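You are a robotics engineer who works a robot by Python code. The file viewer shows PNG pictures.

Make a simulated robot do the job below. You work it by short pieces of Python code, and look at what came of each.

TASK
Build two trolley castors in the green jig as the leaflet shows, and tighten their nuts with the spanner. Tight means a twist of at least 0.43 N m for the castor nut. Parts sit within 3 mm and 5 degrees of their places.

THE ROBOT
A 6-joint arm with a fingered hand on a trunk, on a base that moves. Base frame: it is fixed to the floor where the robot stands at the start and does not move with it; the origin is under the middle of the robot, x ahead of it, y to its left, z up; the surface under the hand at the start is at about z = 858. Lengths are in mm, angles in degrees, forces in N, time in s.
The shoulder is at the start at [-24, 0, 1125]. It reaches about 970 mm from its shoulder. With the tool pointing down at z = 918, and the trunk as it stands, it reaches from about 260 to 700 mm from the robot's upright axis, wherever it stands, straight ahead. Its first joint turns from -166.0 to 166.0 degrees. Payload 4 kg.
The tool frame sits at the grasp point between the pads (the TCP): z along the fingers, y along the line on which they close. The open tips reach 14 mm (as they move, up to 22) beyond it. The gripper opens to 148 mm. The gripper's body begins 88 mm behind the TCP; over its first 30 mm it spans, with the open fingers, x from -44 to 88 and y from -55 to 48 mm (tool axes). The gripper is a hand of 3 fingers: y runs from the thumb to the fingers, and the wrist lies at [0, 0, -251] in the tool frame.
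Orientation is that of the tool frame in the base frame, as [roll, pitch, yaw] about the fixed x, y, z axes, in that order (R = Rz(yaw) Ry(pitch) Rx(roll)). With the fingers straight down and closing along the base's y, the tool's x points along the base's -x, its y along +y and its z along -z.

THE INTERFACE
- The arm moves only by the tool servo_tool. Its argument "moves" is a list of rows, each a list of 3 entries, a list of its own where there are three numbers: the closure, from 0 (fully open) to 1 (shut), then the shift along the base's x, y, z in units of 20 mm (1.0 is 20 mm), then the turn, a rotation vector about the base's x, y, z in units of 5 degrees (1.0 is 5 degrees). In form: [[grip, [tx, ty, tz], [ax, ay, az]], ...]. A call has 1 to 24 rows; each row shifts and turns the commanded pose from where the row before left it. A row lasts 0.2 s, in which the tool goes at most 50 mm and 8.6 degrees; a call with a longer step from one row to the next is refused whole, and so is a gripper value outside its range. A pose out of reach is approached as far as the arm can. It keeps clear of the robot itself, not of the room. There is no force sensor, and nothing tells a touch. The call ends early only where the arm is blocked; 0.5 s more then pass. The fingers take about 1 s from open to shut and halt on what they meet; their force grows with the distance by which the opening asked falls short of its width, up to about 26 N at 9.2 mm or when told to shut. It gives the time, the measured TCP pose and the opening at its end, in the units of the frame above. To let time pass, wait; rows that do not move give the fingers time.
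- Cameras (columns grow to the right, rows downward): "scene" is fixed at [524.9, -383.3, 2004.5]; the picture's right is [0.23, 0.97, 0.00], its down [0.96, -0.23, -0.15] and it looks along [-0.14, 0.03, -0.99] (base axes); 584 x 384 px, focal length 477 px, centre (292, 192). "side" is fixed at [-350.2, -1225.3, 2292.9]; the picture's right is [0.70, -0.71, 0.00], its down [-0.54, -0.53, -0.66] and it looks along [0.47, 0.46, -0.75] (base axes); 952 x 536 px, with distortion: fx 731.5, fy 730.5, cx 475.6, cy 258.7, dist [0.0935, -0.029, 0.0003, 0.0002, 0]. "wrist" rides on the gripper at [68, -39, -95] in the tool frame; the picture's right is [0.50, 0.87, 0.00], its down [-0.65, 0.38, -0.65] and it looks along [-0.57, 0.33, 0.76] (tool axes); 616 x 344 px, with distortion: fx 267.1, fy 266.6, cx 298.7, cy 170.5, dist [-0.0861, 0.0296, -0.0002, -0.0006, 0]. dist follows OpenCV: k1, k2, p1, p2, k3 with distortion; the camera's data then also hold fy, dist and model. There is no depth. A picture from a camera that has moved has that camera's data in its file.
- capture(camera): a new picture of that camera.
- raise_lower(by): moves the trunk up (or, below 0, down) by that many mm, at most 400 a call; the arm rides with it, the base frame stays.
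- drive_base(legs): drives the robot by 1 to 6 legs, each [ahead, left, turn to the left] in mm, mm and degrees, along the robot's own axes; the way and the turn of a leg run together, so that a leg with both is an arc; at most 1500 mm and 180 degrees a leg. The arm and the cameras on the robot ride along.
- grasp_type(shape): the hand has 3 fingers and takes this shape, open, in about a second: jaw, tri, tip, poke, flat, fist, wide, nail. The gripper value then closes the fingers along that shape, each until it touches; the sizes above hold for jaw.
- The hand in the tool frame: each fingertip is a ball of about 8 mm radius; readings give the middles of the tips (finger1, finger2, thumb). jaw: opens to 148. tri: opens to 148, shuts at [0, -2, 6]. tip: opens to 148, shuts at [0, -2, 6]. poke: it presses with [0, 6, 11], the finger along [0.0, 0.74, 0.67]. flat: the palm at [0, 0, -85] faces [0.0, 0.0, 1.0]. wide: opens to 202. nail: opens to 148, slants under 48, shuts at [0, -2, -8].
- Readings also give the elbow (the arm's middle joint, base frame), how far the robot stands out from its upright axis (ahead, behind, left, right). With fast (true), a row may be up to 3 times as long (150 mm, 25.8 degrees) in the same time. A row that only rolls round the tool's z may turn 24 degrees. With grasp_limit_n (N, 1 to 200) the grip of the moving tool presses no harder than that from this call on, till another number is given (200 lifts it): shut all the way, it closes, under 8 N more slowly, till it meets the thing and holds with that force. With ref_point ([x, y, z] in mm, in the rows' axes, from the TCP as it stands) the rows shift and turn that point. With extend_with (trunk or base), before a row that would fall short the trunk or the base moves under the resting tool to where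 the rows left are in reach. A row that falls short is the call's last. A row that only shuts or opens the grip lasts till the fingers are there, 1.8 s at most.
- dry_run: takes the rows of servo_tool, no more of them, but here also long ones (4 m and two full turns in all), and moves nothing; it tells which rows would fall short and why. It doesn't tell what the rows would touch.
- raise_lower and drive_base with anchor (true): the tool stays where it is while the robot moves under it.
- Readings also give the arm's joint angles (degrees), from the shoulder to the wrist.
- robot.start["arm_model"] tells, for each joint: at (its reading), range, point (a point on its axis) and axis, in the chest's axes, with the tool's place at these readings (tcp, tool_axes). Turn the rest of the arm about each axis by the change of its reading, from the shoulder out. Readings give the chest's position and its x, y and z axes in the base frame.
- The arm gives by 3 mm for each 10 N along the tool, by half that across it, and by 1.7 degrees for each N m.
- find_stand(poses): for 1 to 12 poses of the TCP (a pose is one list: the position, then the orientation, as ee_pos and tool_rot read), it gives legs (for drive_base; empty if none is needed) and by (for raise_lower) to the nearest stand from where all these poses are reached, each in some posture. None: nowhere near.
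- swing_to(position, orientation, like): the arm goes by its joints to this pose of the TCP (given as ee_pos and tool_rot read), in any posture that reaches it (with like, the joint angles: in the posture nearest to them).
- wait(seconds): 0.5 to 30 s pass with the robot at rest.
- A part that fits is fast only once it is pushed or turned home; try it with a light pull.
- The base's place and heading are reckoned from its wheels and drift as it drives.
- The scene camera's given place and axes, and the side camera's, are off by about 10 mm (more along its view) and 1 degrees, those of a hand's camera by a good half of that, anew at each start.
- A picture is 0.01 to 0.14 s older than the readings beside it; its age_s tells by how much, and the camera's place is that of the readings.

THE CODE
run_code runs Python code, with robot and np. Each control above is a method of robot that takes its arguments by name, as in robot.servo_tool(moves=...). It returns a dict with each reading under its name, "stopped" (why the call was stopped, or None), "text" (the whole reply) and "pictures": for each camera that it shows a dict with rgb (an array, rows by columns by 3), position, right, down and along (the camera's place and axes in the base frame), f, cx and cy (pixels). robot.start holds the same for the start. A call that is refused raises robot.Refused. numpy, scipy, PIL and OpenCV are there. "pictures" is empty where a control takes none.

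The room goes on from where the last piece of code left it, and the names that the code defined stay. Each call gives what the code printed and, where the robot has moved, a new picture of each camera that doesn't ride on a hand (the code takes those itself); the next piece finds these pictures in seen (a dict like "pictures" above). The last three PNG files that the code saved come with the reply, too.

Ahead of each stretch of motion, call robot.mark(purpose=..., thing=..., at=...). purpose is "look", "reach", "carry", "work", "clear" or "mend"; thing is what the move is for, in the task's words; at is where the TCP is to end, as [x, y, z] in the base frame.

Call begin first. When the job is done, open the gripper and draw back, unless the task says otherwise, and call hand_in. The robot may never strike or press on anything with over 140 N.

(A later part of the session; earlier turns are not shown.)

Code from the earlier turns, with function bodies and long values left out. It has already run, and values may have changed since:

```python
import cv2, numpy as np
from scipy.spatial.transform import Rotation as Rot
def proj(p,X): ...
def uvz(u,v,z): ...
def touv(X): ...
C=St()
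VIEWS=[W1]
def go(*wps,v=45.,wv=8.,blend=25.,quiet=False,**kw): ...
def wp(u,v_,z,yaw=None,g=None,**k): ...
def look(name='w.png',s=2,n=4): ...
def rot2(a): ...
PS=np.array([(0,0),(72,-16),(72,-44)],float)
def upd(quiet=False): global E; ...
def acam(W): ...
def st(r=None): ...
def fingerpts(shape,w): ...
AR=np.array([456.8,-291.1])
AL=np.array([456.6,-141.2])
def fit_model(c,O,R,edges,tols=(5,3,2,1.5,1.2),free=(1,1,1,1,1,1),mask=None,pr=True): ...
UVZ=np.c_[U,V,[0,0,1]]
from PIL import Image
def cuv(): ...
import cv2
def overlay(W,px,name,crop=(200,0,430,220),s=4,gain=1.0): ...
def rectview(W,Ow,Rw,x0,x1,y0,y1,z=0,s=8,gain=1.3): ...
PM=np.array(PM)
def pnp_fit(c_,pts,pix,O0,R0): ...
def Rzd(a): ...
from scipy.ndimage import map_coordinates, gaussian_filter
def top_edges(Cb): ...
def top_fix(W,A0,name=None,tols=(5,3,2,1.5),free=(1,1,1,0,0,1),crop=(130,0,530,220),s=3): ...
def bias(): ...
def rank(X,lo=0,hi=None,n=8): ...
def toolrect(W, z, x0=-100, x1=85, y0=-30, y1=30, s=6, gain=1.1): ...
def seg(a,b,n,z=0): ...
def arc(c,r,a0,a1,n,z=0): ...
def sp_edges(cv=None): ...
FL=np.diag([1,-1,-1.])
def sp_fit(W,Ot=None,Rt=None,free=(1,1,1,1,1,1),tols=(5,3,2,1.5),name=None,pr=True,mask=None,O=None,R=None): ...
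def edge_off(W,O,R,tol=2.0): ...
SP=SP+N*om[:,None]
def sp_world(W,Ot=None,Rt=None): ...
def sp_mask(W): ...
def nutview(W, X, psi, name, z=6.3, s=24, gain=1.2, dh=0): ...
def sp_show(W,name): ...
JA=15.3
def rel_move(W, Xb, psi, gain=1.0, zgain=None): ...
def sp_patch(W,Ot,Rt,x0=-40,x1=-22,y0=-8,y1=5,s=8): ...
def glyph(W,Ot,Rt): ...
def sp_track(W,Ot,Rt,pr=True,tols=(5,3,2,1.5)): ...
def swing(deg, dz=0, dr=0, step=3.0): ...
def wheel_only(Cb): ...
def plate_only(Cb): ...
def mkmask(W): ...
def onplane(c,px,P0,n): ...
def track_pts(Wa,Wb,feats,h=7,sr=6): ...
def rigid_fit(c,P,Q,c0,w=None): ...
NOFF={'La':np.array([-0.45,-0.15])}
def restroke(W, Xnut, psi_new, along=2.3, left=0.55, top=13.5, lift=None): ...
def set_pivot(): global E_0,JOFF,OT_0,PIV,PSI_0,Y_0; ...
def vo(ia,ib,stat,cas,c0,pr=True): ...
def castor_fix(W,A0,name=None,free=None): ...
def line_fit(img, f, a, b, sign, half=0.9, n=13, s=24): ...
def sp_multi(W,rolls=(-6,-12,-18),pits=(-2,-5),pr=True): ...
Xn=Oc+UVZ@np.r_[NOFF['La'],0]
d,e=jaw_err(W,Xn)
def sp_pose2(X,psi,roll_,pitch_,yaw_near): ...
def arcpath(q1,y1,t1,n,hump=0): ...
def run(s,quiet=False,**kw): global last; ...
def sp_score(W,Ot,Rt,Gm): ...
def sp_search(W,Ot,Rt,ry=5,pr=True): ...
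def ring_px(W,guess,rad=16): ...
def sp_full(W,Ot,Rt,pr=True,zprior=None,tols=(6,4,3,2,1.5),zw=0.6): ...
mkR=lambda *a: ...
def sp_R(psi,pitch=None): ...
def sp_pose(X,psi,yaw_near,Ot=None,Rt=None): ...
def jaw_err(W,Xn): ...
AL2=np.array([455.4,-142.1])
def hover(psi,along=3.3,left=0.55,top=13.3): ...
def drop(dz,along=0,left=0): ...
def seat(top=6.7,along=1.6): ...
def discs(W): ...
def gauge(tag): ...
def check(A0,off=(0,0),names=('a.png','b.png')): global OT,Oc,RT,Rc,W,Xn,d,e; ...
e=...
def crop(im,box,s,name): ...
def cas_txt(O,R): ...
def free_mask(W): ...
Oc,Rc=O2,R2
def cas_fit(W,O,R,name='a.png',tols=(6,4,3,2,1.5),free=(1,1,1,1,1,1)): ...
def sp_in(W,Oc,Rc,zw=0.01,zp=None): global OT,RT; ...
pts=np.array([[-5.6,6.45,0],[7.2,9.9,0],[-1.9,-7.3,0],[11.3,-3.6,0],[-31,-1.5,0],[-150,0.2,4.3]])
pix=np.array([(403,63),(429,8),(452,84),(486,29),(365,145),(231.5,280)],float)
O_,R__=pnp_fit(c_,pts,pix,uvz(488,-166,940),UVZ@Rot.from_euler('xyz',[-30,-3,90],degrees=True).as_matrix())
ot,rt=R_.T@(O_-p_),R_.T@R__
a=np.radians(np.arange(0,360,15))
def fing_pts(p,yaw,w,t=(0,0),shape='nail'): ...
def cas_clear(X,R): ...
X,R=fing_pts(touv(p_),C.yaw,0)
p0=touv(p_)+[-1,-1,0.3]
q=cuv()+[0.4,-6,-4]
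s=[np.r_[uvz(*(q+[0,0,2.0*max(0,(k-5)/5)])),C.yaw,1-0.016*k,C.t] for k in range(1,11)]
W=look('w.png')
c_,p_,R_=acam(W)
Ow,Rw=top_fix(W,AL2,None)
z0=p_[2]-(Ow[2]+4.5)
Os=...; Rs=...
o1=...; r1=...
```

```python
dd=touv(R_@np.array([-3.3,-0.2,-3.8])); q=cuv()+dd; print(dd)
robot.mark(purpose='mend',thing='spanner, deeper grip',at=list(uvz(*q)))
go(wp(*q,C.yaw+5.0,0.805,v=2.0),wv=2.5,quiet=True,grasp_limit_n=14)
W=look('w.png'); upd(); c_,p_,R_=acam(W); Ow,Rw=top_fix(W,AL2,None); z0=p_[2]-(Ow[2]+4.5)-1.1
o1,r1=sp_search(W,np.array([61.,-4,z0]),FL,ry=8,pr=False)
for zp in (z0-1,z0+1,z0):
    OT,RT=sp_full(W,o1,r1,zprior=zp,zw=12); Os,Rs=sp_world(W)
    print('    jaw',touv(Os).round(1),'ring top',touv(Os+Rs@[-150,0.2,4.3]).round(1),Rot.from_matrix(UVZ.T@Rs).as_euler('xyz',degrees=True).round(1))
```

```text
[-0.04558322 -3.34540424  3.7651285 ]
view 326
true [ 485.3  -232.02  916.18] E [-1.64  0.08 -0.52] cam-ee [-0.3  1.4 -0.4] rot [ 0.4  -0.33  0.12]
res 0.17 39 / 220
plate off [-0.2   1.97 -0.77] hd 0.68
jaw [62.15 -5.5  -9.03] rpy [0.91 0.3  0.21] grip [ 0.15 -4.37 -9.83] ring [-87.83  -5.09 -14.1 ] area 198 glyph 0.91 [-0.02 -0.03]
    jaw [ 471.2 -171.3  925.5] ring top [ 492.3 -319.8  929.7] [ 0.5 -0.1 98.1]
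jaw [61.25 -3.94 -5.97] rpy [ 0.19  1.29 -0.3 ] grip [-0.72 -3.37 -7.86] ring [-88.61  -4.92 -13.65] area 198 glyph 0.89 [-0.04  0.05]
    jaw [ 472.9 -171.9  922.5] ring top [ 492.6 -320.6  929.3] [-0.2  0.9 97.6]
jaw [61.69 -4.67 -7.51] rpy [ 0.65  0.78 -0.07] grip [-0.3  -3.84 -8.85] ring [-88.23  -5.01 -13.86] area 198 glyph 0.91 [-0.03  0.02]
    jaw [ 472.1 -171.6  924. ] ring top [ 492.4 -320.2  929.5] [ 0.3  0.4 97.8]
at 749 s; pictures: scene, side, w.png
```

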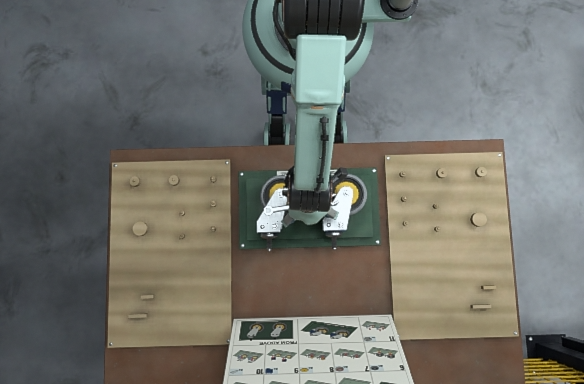

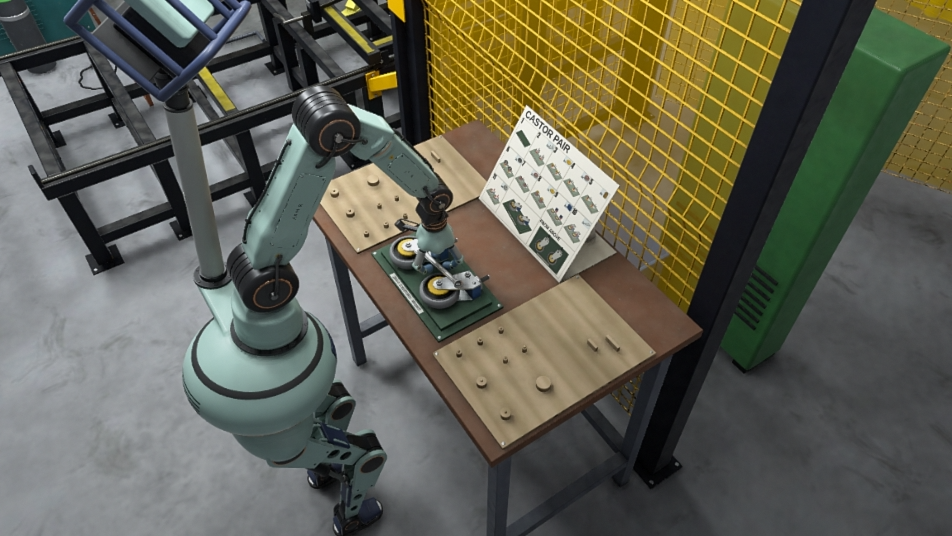

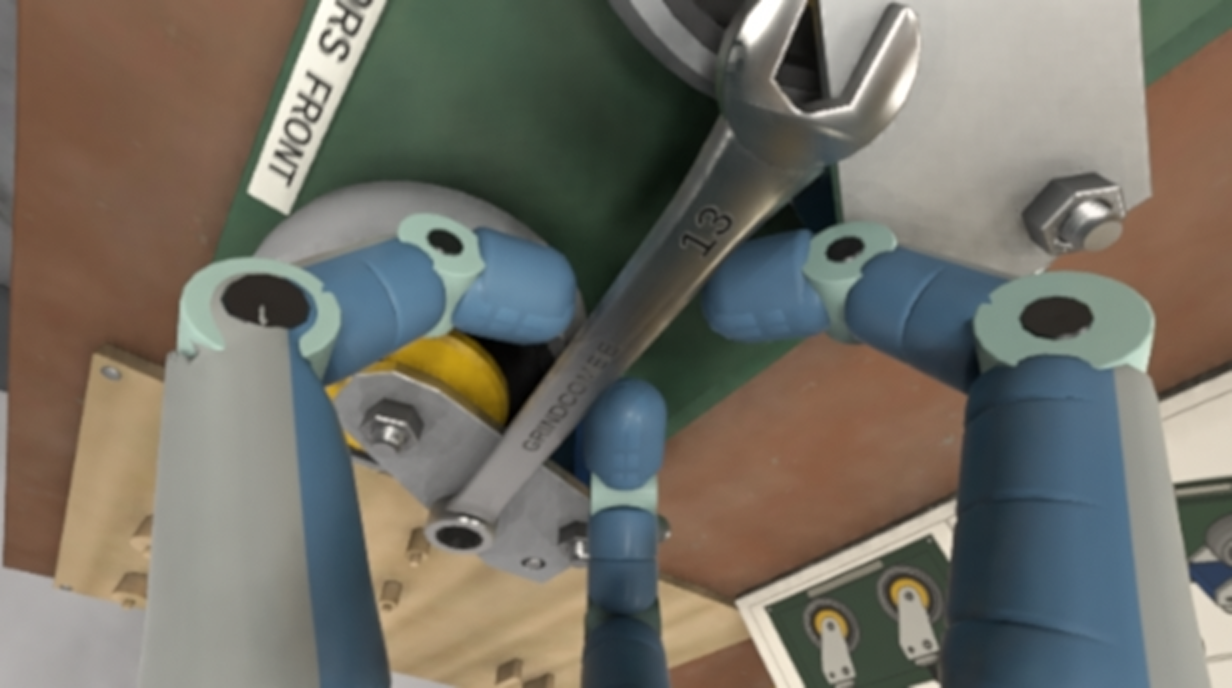

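```python
go(dict(g=1.0),grasp_limit_n=15)
last=robot.wait(seconds=1.0)
W=look('w.png'); st()
o1,r1=sp_search(W,np.array([61.,-6.5,-10.5]),FL@Rot.from_euler('xyz',[-4,-1,0],degrees=True).as_matrix(),ry=6,pr=False)
sp_full(W,o1,r1,zw=0.01)
OT,RT=sp_full(W,o1,r1,zprior=-9.7,zw=12)
print('earlier'); 
for i in (303,306): 
    o1,r1=sp_search(VIEWS[i],np.array([60.,-6.5,-12]),FL@Rot.from_euler('xyz',[-4,-2,0],degrees=True).as_matrix(),ry=6,pr=False); sp_full(VIEWS[i],o1,r1,zprior=-9.7,zw=12)
```

```text
t749.7 uvz [ 485.6 -232.7  916.4] err [-1.4 -0.6 -0.3] yaw 86.0 rerr [ 0.25 -0.37  0.05] w 17.8 J6 -12.1 tips [[9.0, 5.7, -8.1], [-14.6, 9.8, -8.2], [0.3, -21.0, -8.4]]
view 327
t750.7 uvz [ 485.6 -232.7  916.2] err [-1.4 -0.6 -0.5] yaw 86.0 rerr [ 0.25 -0.37  0.05] w 12.8 J6 -12.1 tips [[3.1, 5.6, -11.1], [-8.7, 4.6, -11.1], [-0.1, -18.4, -7.8]]
jaw [60.1  -5.73 -7.94] rpy [-6.43  1.02 -1.38] grip [-1.88 -6.38 -9.64] ring [-89.74 -10.01 -14.86] area 219 glyph 0.86 [-0.03  0.07]
jaw [60.13 -5.77 -8.03] rpy [-6.4   0.99 -1.36] grip [-1.85 -6.41 -9.7 ] ring [-89.71 -10.02 -14.88] area 219 glyph 0.86 [-0.02  0.07]
earlier
jaw [59.88 -4.74 -8.34] rpy [-6.26  0.72 -1.99] grip [-2.1  -6.05 -9.71] ring [-89.94 -10.61 -14.46] area 212 glyph 0.90 [-0.03  0.05]
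jaw [ 60.05  -5.59 -12.3 ] rpy [-5.63 -2.95 -1.63] grip [-1.9  -6.51 -9.69] ring [-89.89 -10.48  -8.84] area 193 glyph 0.89 [-0.01 -0.  ]
at 751 s; pictures: scene, side, w.png
```

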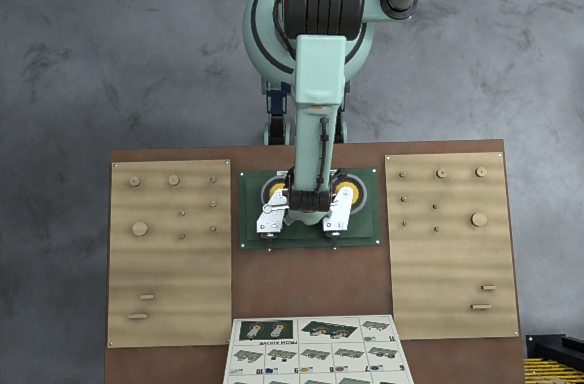

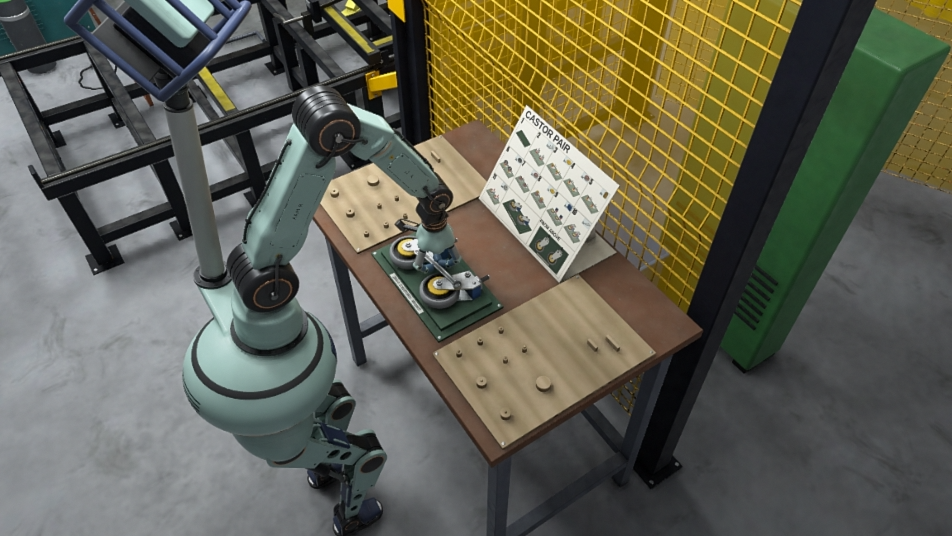

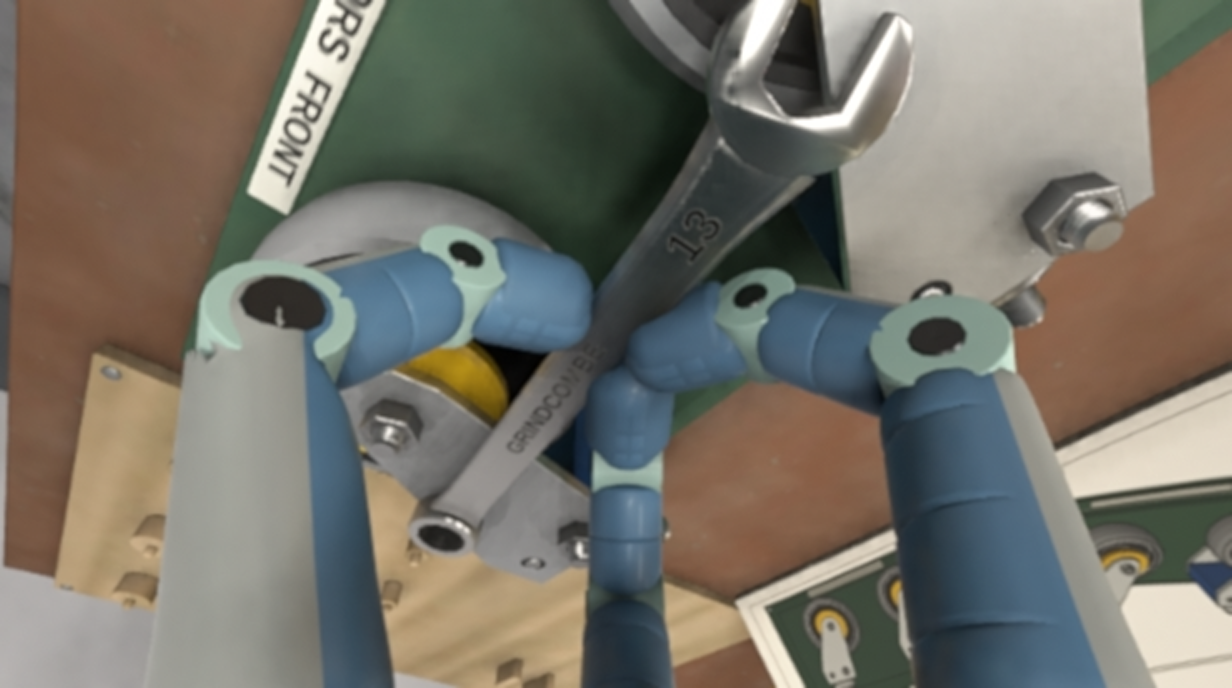

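```python
RT=FL@Rot.from_euler('xyz',[-5.6,-3.3,-1.4],degrees=True).as_matrix(); OT=np.array([-1.85,-6.45,-9.7])-RT@[-62,-0.9,0.5]
def approach_pose(A,psi,yaw_near,top=19.,along=3.3):
    X=np.r_[A,920.2]+Rzd(psi+JA)@np.array([-along,-0.5,top]); return sp_pose(X,psi,yaw_near)
q1,y1,t1=approach_pose(np.array([456.3,-141.3]),260.3,250); print(q1,y1,t1)
q0=cuv()
robot.mark(purpose='carry',thing='spanner to the left axle nut',at=list(uvz(*q1)))
def transit(q1,y1,t1,zc=944.,wv=8.0,v=22.,slow=6.):
    q0=cuv(); y0=C.yaw; t0=C.t.copy(); s=[]
    nl=int(np.ceil(slow/2.5))
    for k in range(1,nl+1): s.append(np.r_[uvz(*(q0+[0,0,slow*k/nl])),y0,1.0,t0])
    qa=q0+[0,0,slow]; zb=max(qa[2],zc-5)
    nu=int(np.ceil((zb-qa[2])/8))
    for k in range(1,nu+1): s.append(np.r_[uvz(qa[0],qa[1],qa[2]+(zb-qa[2])*k/nu),y0,1.0,t0])
    qa=np.r_[qa[:2],zb]; n=int(np.ceil(max(abs(y1-y0)/wv,np.linalg.norm(q1-qa)/v,2)))+1; tb=Rzd(y0-y1)[:2,:2]@t1
    for k in range(1,n+1):
        f=k/n; q=qa*(1-f)+q1*f; zl=q[2]; q[2]=zl+(max(zc,zl)-zl)*min(1,f/0.15,(1-f)/0.2); Rr=Rzd((y1-y0)*f)
        s.append(np.r_[uvz(*q),y0+(y1-y0)*f,1.0,Rr[:2,:2]@(t0*(1-f)+tb*f)])
    return np.array(s)
s=transit(q1,y1,t1,zc=945.,wv=7.6); print(len(s))
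run(s)
W=look(None); upd()
o1,r1=sp_search(W,OT,RT,pr=False); OT,RT=o1,r1
check(AL2,NOFF['La'])
```

```text
[459.38878209 -76.61138578 935.6561756 ] 249.78235531044373 [ 8.26472241 -5.50548622]
29
t757.6 uvz [459.9 -76.  934.6] err [ 0.5  0.6 -1.1] yaw 249.8 rerr [-0.35  0.21  0.11] w 12.0 J6 -164.4 tips [[3.9, 4.5, -9.8], [-8.9, 4.7, -11.6], [-0.1, -18.4, -7.8]]
view 328
true [460.02 -75.33 934.72] E [ 0.63  1.28 -0.94] cam-ee [0.2 1.4 0.2] rot [-0.4   0.09  0.01]
view 329
true [460.02 -75.33 934.72] E [ 0.63  1.28 -0.94] cam-ee [0.2 1.4 0.2] rot [-0.4   0.09  0.01]
jaw [ 60.41  -7.73 -12.37] rpy [-3.94 -2.97 -0.06] grip [-1.53 -6.93 -9.71] ring [-89.61  -8.37  -8.86] area 184 glyph 0.93 [0.01 0.02]
wheel off [-0.81 -0.04  1.38]
nut from jaw centre: along 4.30, left -4.07; jaw top over plate 16.90; roll 1.7 pitch 5.3 psi 261.66
at 758 s; pictures: scene, side, a.png, b.png
```

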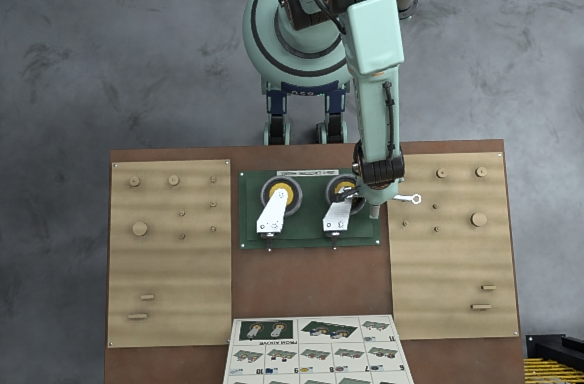

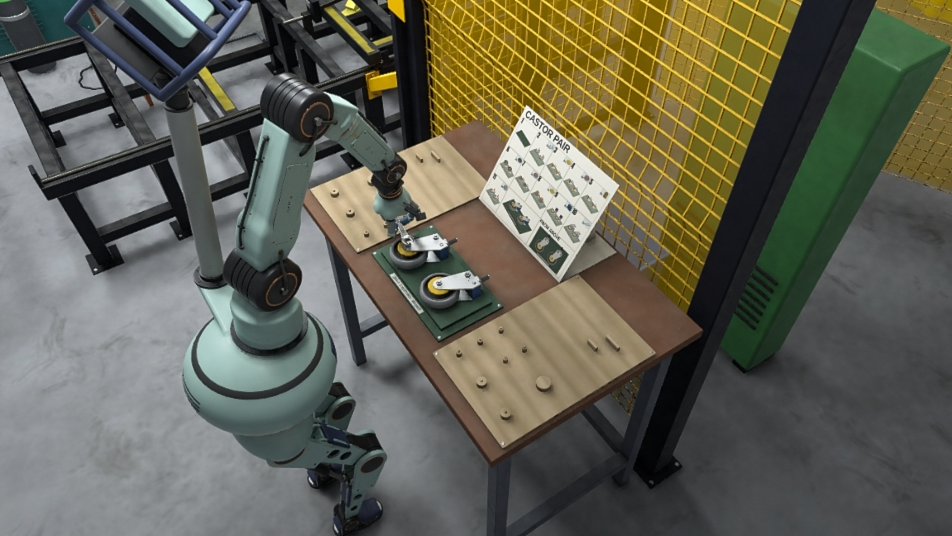

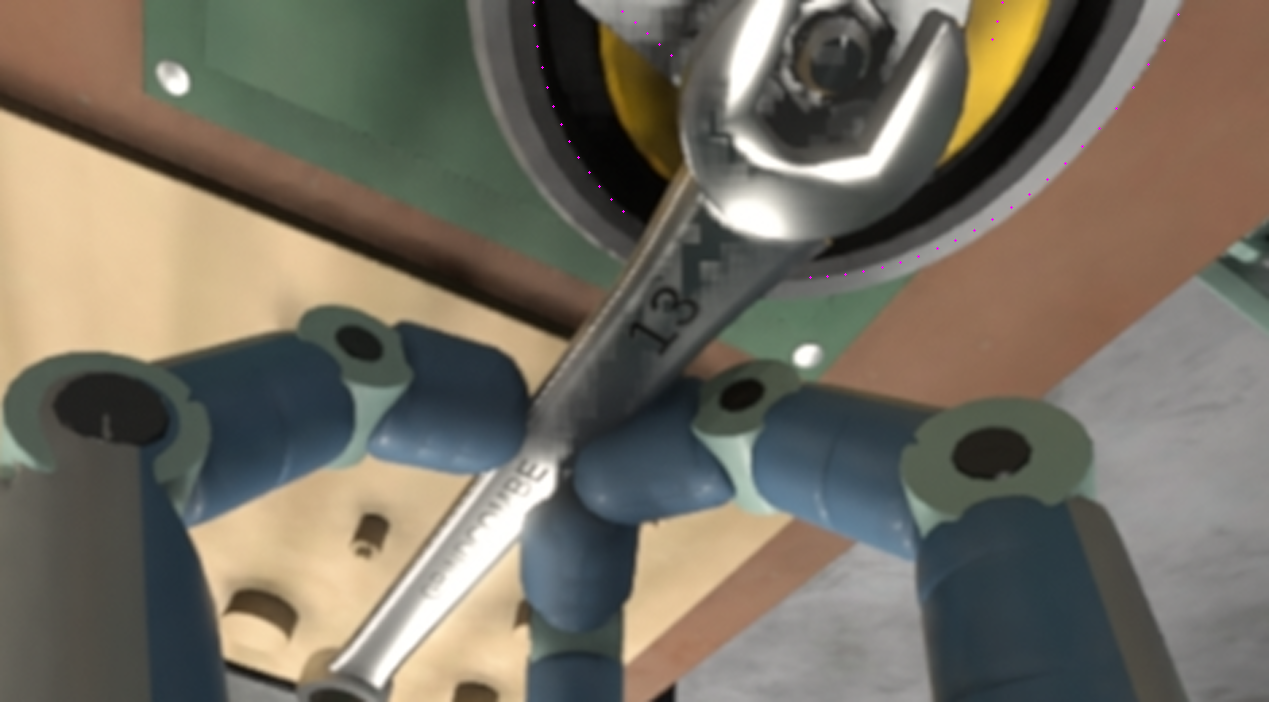

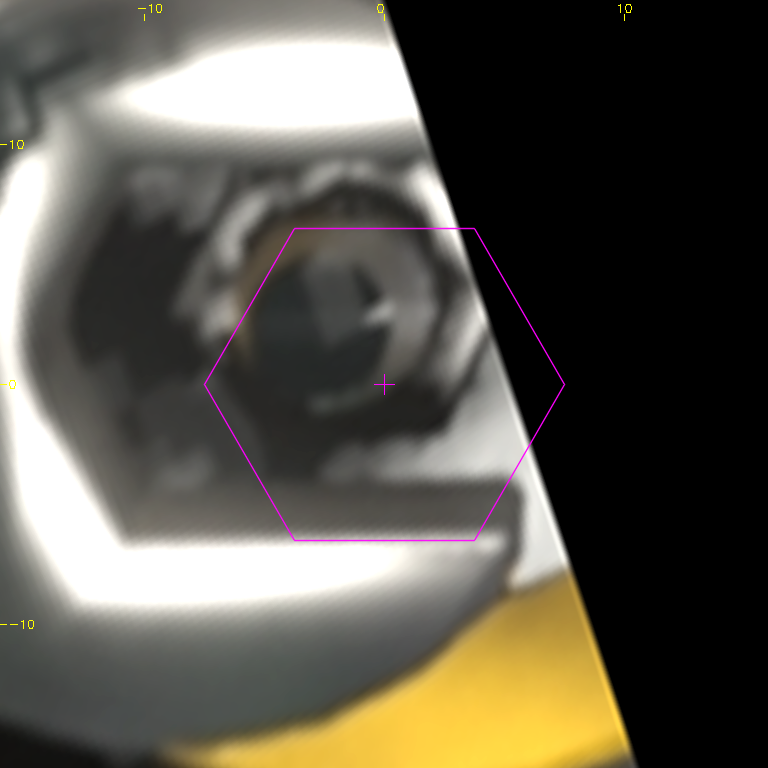

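```python
def cas_search(W,A0,edges=top_edges,rng=7,mask=None):
    c_,p_,R_=acam(W); mk=mask or mkmask(W); Cc=np.array(c_['position']); O=uvz(A0[0]+1,A0[1]+1,920.0)
    img=W['rgb'].astype(float); Gm=[(gaussian_filter(img[...,j],1.2,order=(0,1)),gaussian_filter(img[...,j],1.2,order=(1,0))) for j in range(3)]
    P,T=edges(UVZ.T@(Cc-O)); best=[]
    q=proj(c_,O+P@UVZ.T); ins=(q[:,0]>3)&(q[:,0]<612)&(q[:,1]>3)&(q[:,1]<340); P=P[ins];T=T[ins]; q=q[ins]; k=mk(q); P=P[k];T=T[k]; q=q[k]
    tq=proj(c_,O+(P+.2*T)@UVZ.T)-q; tq/=np.linalg.norm(tq,axis=1)[:,None]; nq=np.c_[-tq[:,1],tq[:,0]]
    for du in np.arange(-rng,rng+.1,.5):
        for dv in np.arange(-rng,rng+.1,.5):
            for dz in (-1.,0,1.):
                O2=O+UVZ@[du,dv,dz]; q=proj(c_,O2+P@UVZ.T); co=q.T[::-1]
                g=np.sqrt(sum((map_coordinates(a,co,order=1,mode='nearest')*nq[:,0]+map_coordinates(b,co,order=1,mode='nearest')*nq[:,1])**2 for a,b in Gm))
                best.append((np.sqrt(g).mean(),du,dv,dz))
    best.sort(reverse=True); return O+UVZ@best[0][1:]
def castor_fix(W,A0,name=None,free=(1,1,1,0,0,0),edges=top_edges):
    c_,p_,R_=acam(W); mk=mkmask(W); O=cas_search(W,A0,edges)
    O,R,px=fit_model(c_,O,UVZ@Rzd(0.2),edges,(3,2,1.5),free,mask=mk,pr=True)
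    print('castor off',(touv(O)-np.r_[A0,920.2]).round(2))
    if name:
        px=proj(c_,O+top_edges(R.T@(np.array(c_['position'])-O))[0]@R.T)
        ok=(px[:,0]>0)&(px[:,0]<615)&(px[:,1]>0)&(px[:,1]<343); px=px[ok]
        overlay(W,[px[mk(px)]],name,(100,0,570,260),2.7)
    return O,R
def recheck(A0,off=(0,0),names=('a.png','b.png'),edges=top_edges):
    global Oc,Rc,Xn,d,e
    Oc,Rc=castor_fix(W,A0,names[0],edges=edges); Xn=Oc+Rc@np.array([off[0],off[1],0.]); d,e=jaw_err(W,Xn)
    nutview(W,Xn,e[2],names[1],gain=1.1)
recheck(AL2,NOFF['La'],edges=wheel_only); recheck(AL2,NOFF['La'])
```

```text
res 0.08 34 / 70
castor off [2.05 3.   0.17]
nut from jaw centre: along 1.63, left -0.86; jaw top over plate 18.11; roll 1.7 pitch 5.3 psi 261.66
res 0.1 34 / 202
castor off [2.07 2.94 0.21]
nut from jaw centre: along 1.69, left -0.86; jaw top over plate 18.07; roll 1.7 pitch 5.3 psi 261.66
at 758 s; pictures: a.png, b.png
```

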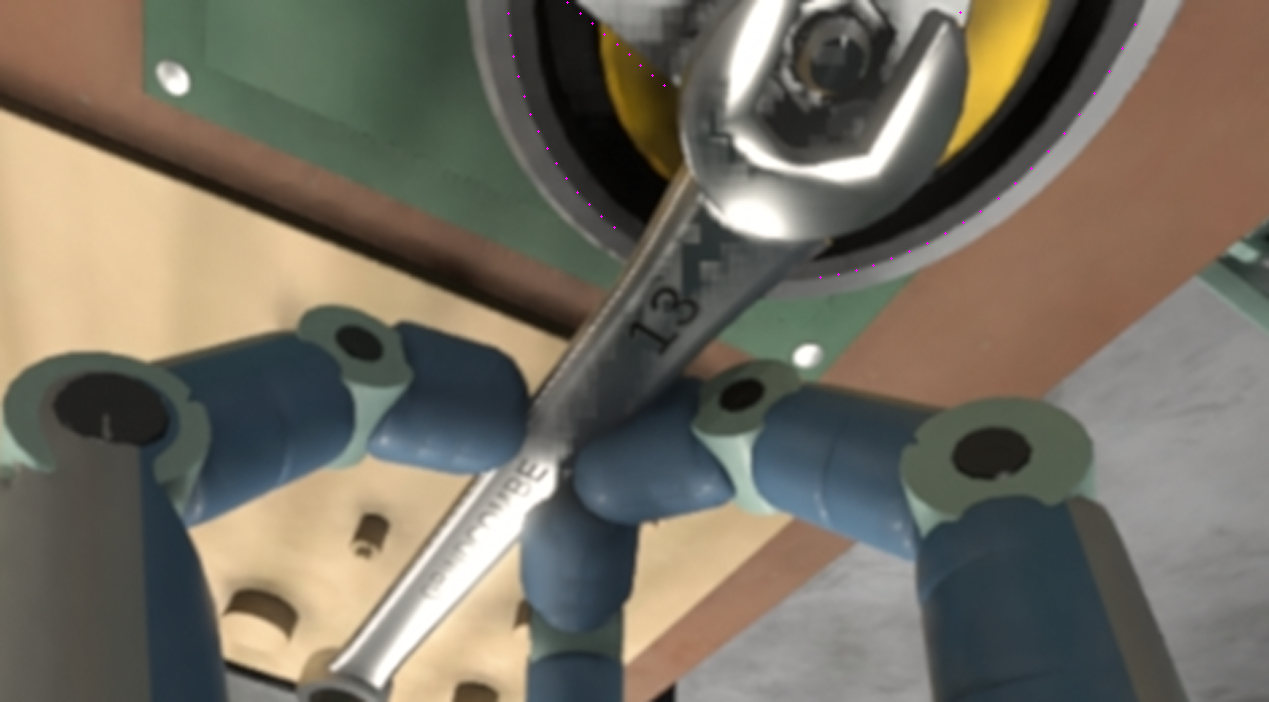

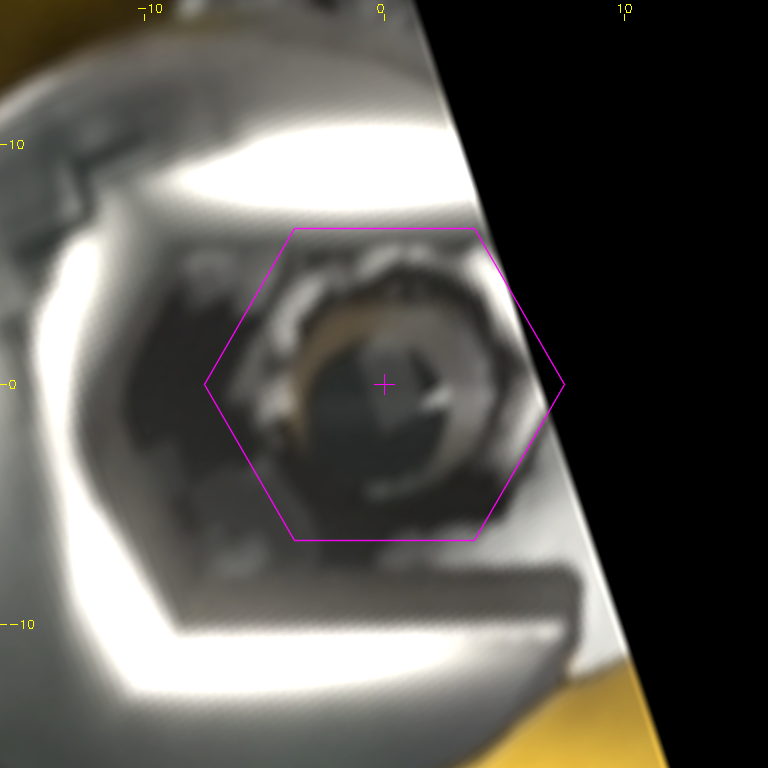

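```python
robot.mark(purpose='work',thing='spanner onto the left axle nut',at=list(uvz(458.5,-75,925)))
hover(260.6,along=3.0,left=0.55,top=12.8)
check(AL2,NOFF['La'])
```

```text
move [-0.64  1.14 -4.85] -1.04 [0.38 1.65]
t758.2 uvz [457.9 -74.1 929.9] err [-0.9  1.4 -0.9] yaw 248.7 rerr [-0.29 -0.16  0.13] w 11.9 J6 -165.7 tips [[4.5, 5.0, -8.7], [-8.9, 4.7, -11.6], [-0.1, -18.4, -7.8]]
view 330
true [458.23 -74.31 929.02] E [-0.52  1.16 -1.79] cam-ee [ 0.7 -0.4 -1.8] rot [-0.25 -0.07  0.17]
jaw [ 60.57  -8.38 -12.17] rpy [-4.21 -2.79  0.49] grip [-1.37 -6.99 -9.71] ring [-89.46  -7.62  -9.12] area 188 glyph 0.92 [ 0.01 -0.03]
res 0.15 35 / 202
castor off [1.84 3.01 0.29]
nut from jaw centre: along 2.59, left 0.69; jaw top over plate 11.50; roll 0.0 pitch 6.3 psi 261.33
at 758 s; pictures: scene, side, a.png, b.png
```

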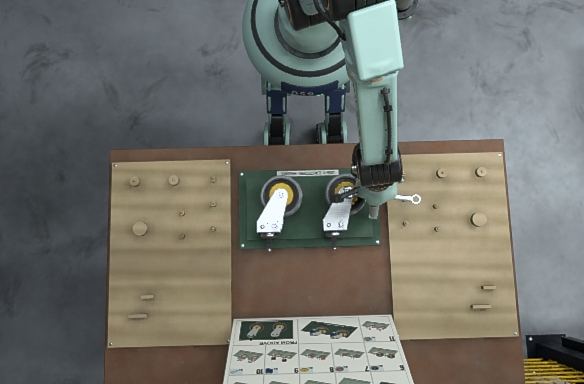

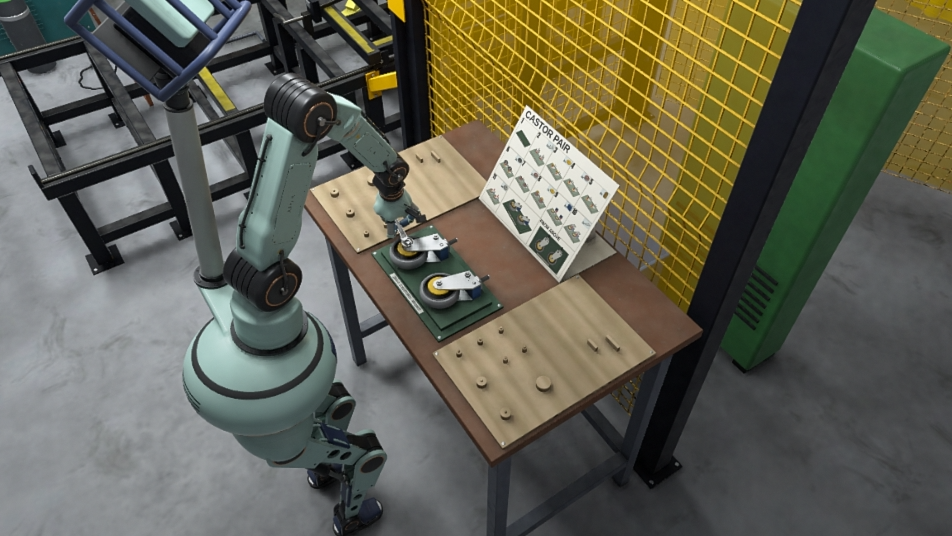

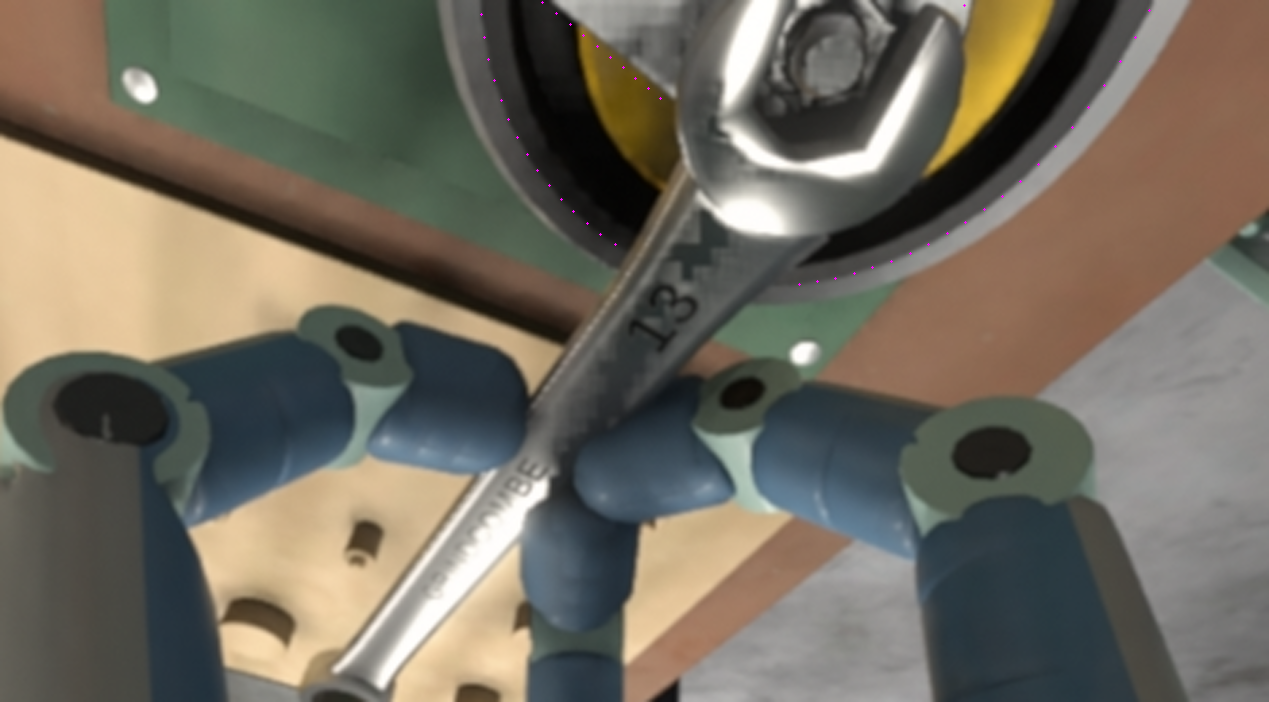

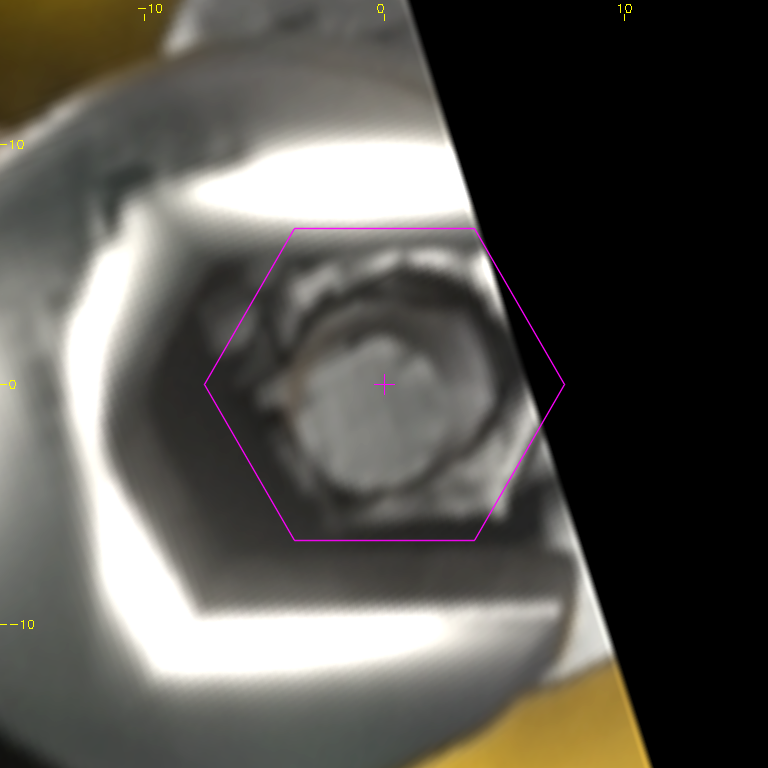

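```python
drop(2.6,along=0,left=0.45)
check(AL2,NOFF['La'])
```

```text
t759.1 uvz [457.3 -75.1 926.3] err [-1.9  0.4 -1.9] yaw 248.7 rerr [-0.29 -0.16  0.13] w 11.9 J6 -166.0 tips [[4.5, 5.0, -8.7], [-8.9, 4.7, -11.6], [-0.1, -18.4, -7.8]]
view 331
true [458.3  -74.26 926.21] E [-0.89  1.17 -2.01] cam-ee [ 2.1  1.6 -0.2] rot [-0.29  0.    0.06]
jaw [ 60.43  -8.49 -14.19] rpy [-3.65 -4.65  0.59] grip [-1.4  -6.98 -9.71] ring [-89.42  -7.41  -6.28] area 182 glyph 0.91 [-0.02 -0.02]
res 0.24 34 / 202
castor off [1.67 2.5  0.93]
nut from jaw centre: along 2.97, left 0.52; jaw top over plate 10.10; roll 0.0 pitch 4.4 psi 261.19
at 759 s; pictures: scene, side, a.png, b.png
```

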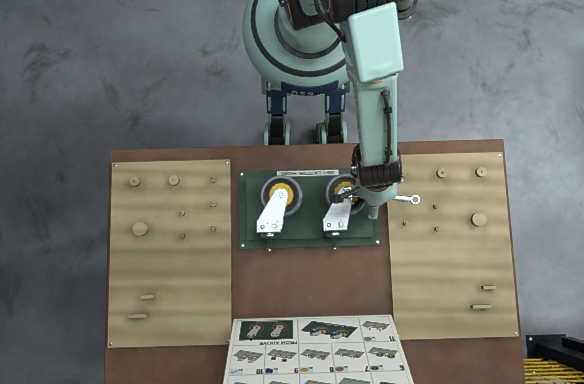

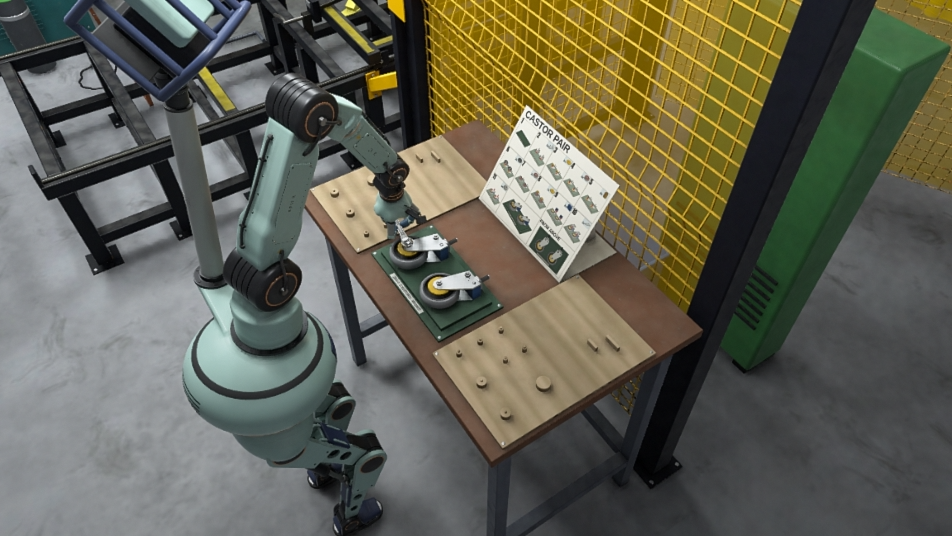

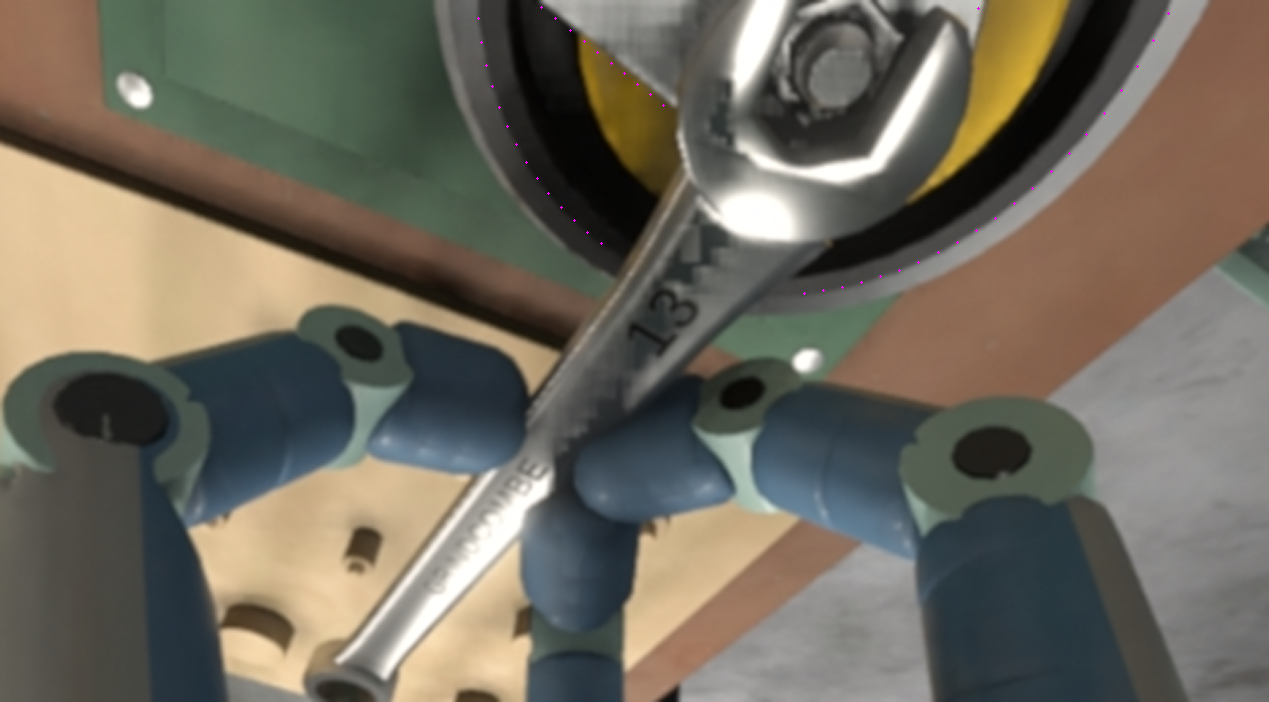

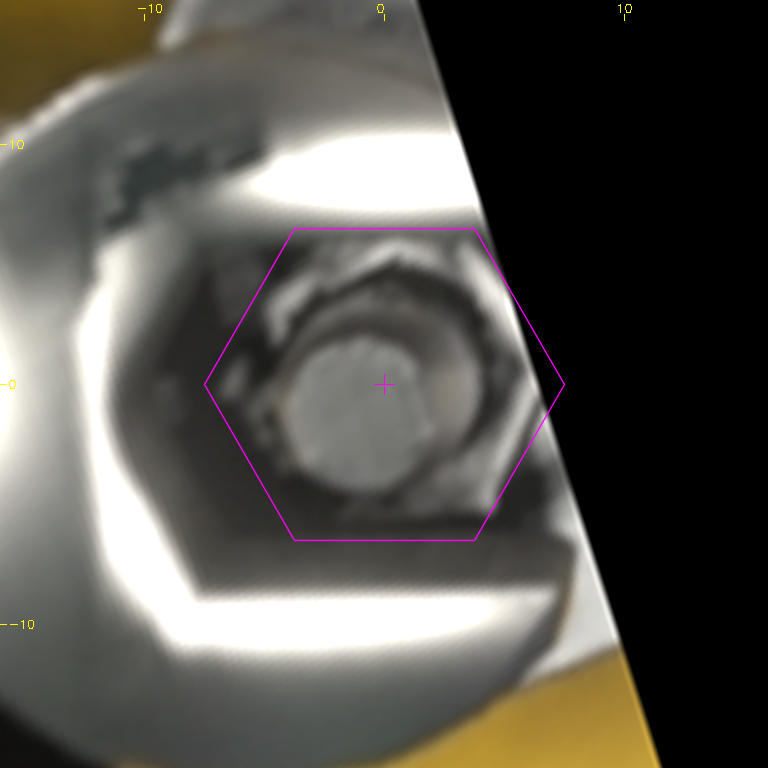

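```python
ims=[];ims2=[]
for i in (329,330,331):
    Wv=dict(VIEWS[i]); O_,R__=castor_fix(Wv,AL2)
    Wv['rgb']=(255*(Wv['rgb']/255.)**0.6).astype(np.uint8)
    im,f=rectview(Wv,O_,UVZ@Rzd(276),-11,11,-11,11,z=6.0,s=20,gain=1.0); ims2.append(im.copy())
    for h,col in ((5,(255,0,255)),(0,(0,255,255))):
        a=np.radians(np.arange(7)*60+h);cv2.polylines(im,[np.array([f((0.4+7.3*np.cos(x),7.3*np.sin(x))) for x in a])],False,col,1,cv2.LINE_AA)
    ims.append(im)
Image.fromarray(np.vstack([np.hstack(ims2),np.hstack(ims)])).save('a.png')
```

```text
res 0.1 34 / 202
castor off [2.06 2.96 0.19]
res 0.16 35 / 202
castor off [1.85 3.   0.3 ]
res 0.24 34 / 202
castor off [1.67 2.5  0.93]
at 759 s; pictures: a.png
```

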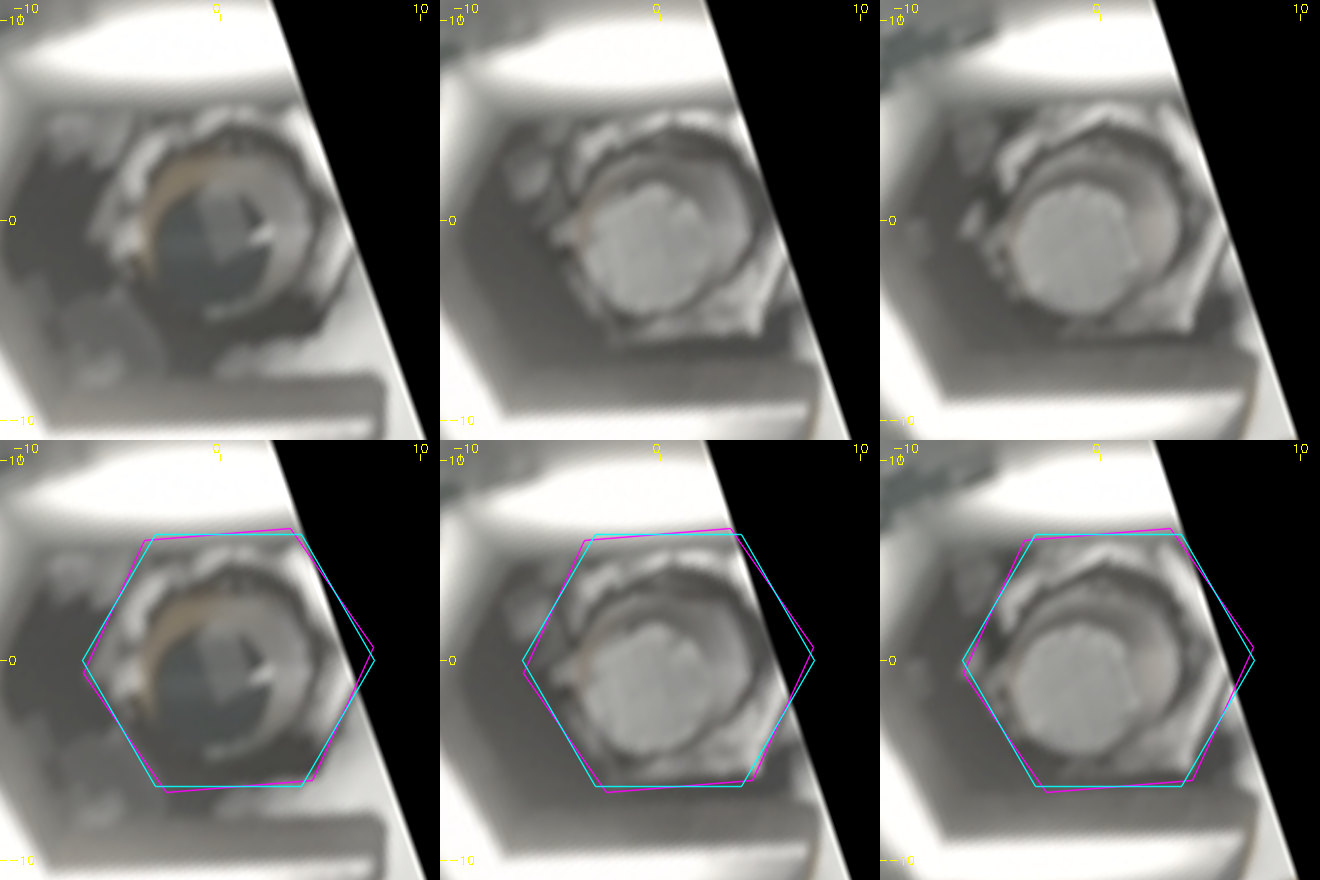

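```python
PITCH=2.5
Xb=Xn+UVZ@Rzd(266.3+JA)@np.array([-2.8,-0.45,10.0])
q,y,t=rel_move(W,Xb,266.3); PITCH=6.0; print((q-cuv()).round(2),y-C.yaw,(t-C.t).round(2))
go(wp(*q,y,1.0,v=1.5,t=t),wv=1.3)
check(AL2,NOFF['La'])
```

```text
[-5.68 -0.49 -2.1 ] 5.186437746082845 [-1.51  0.4 ]
t760.4 uvz [452.8 -76.2 925. ] err [-0.7 -0.3 -1.1] yaw 253.9 rerr [-0.45  0.35  0.12] w 11.4 J6 -165.8 tips [[3.0, 5.0, -9.1], [-9.5, 5.8, -11.1], [-0.1, -18.4, -7.8]]
view 332
true [452.84 -75.62 924.95] E [-0.67  0.29 -1.16] cam-ee [ 0.1  1.1 -0.1] rot [-0.54  0.33  0.1 ]
jaw [ 60.35  -8.2  -13.18] rpy [-5.23 -3.75  0.45] grip [-1.54 -6.87 -9.7 ] ring [-89.6   -7.62  -7.62] area 186 glyph 0.94 [-0.   -0.06]
res 0.17 36 / 202
castor off [1.65 2.74 0.37]
nut from jaw centre: along 1.92, left 0.54; jaw top over plate 10.67; roll -1.7 pitch 3.6 psi 266.22
at 760 s; pictures: scene, side, a.png, b.png
```

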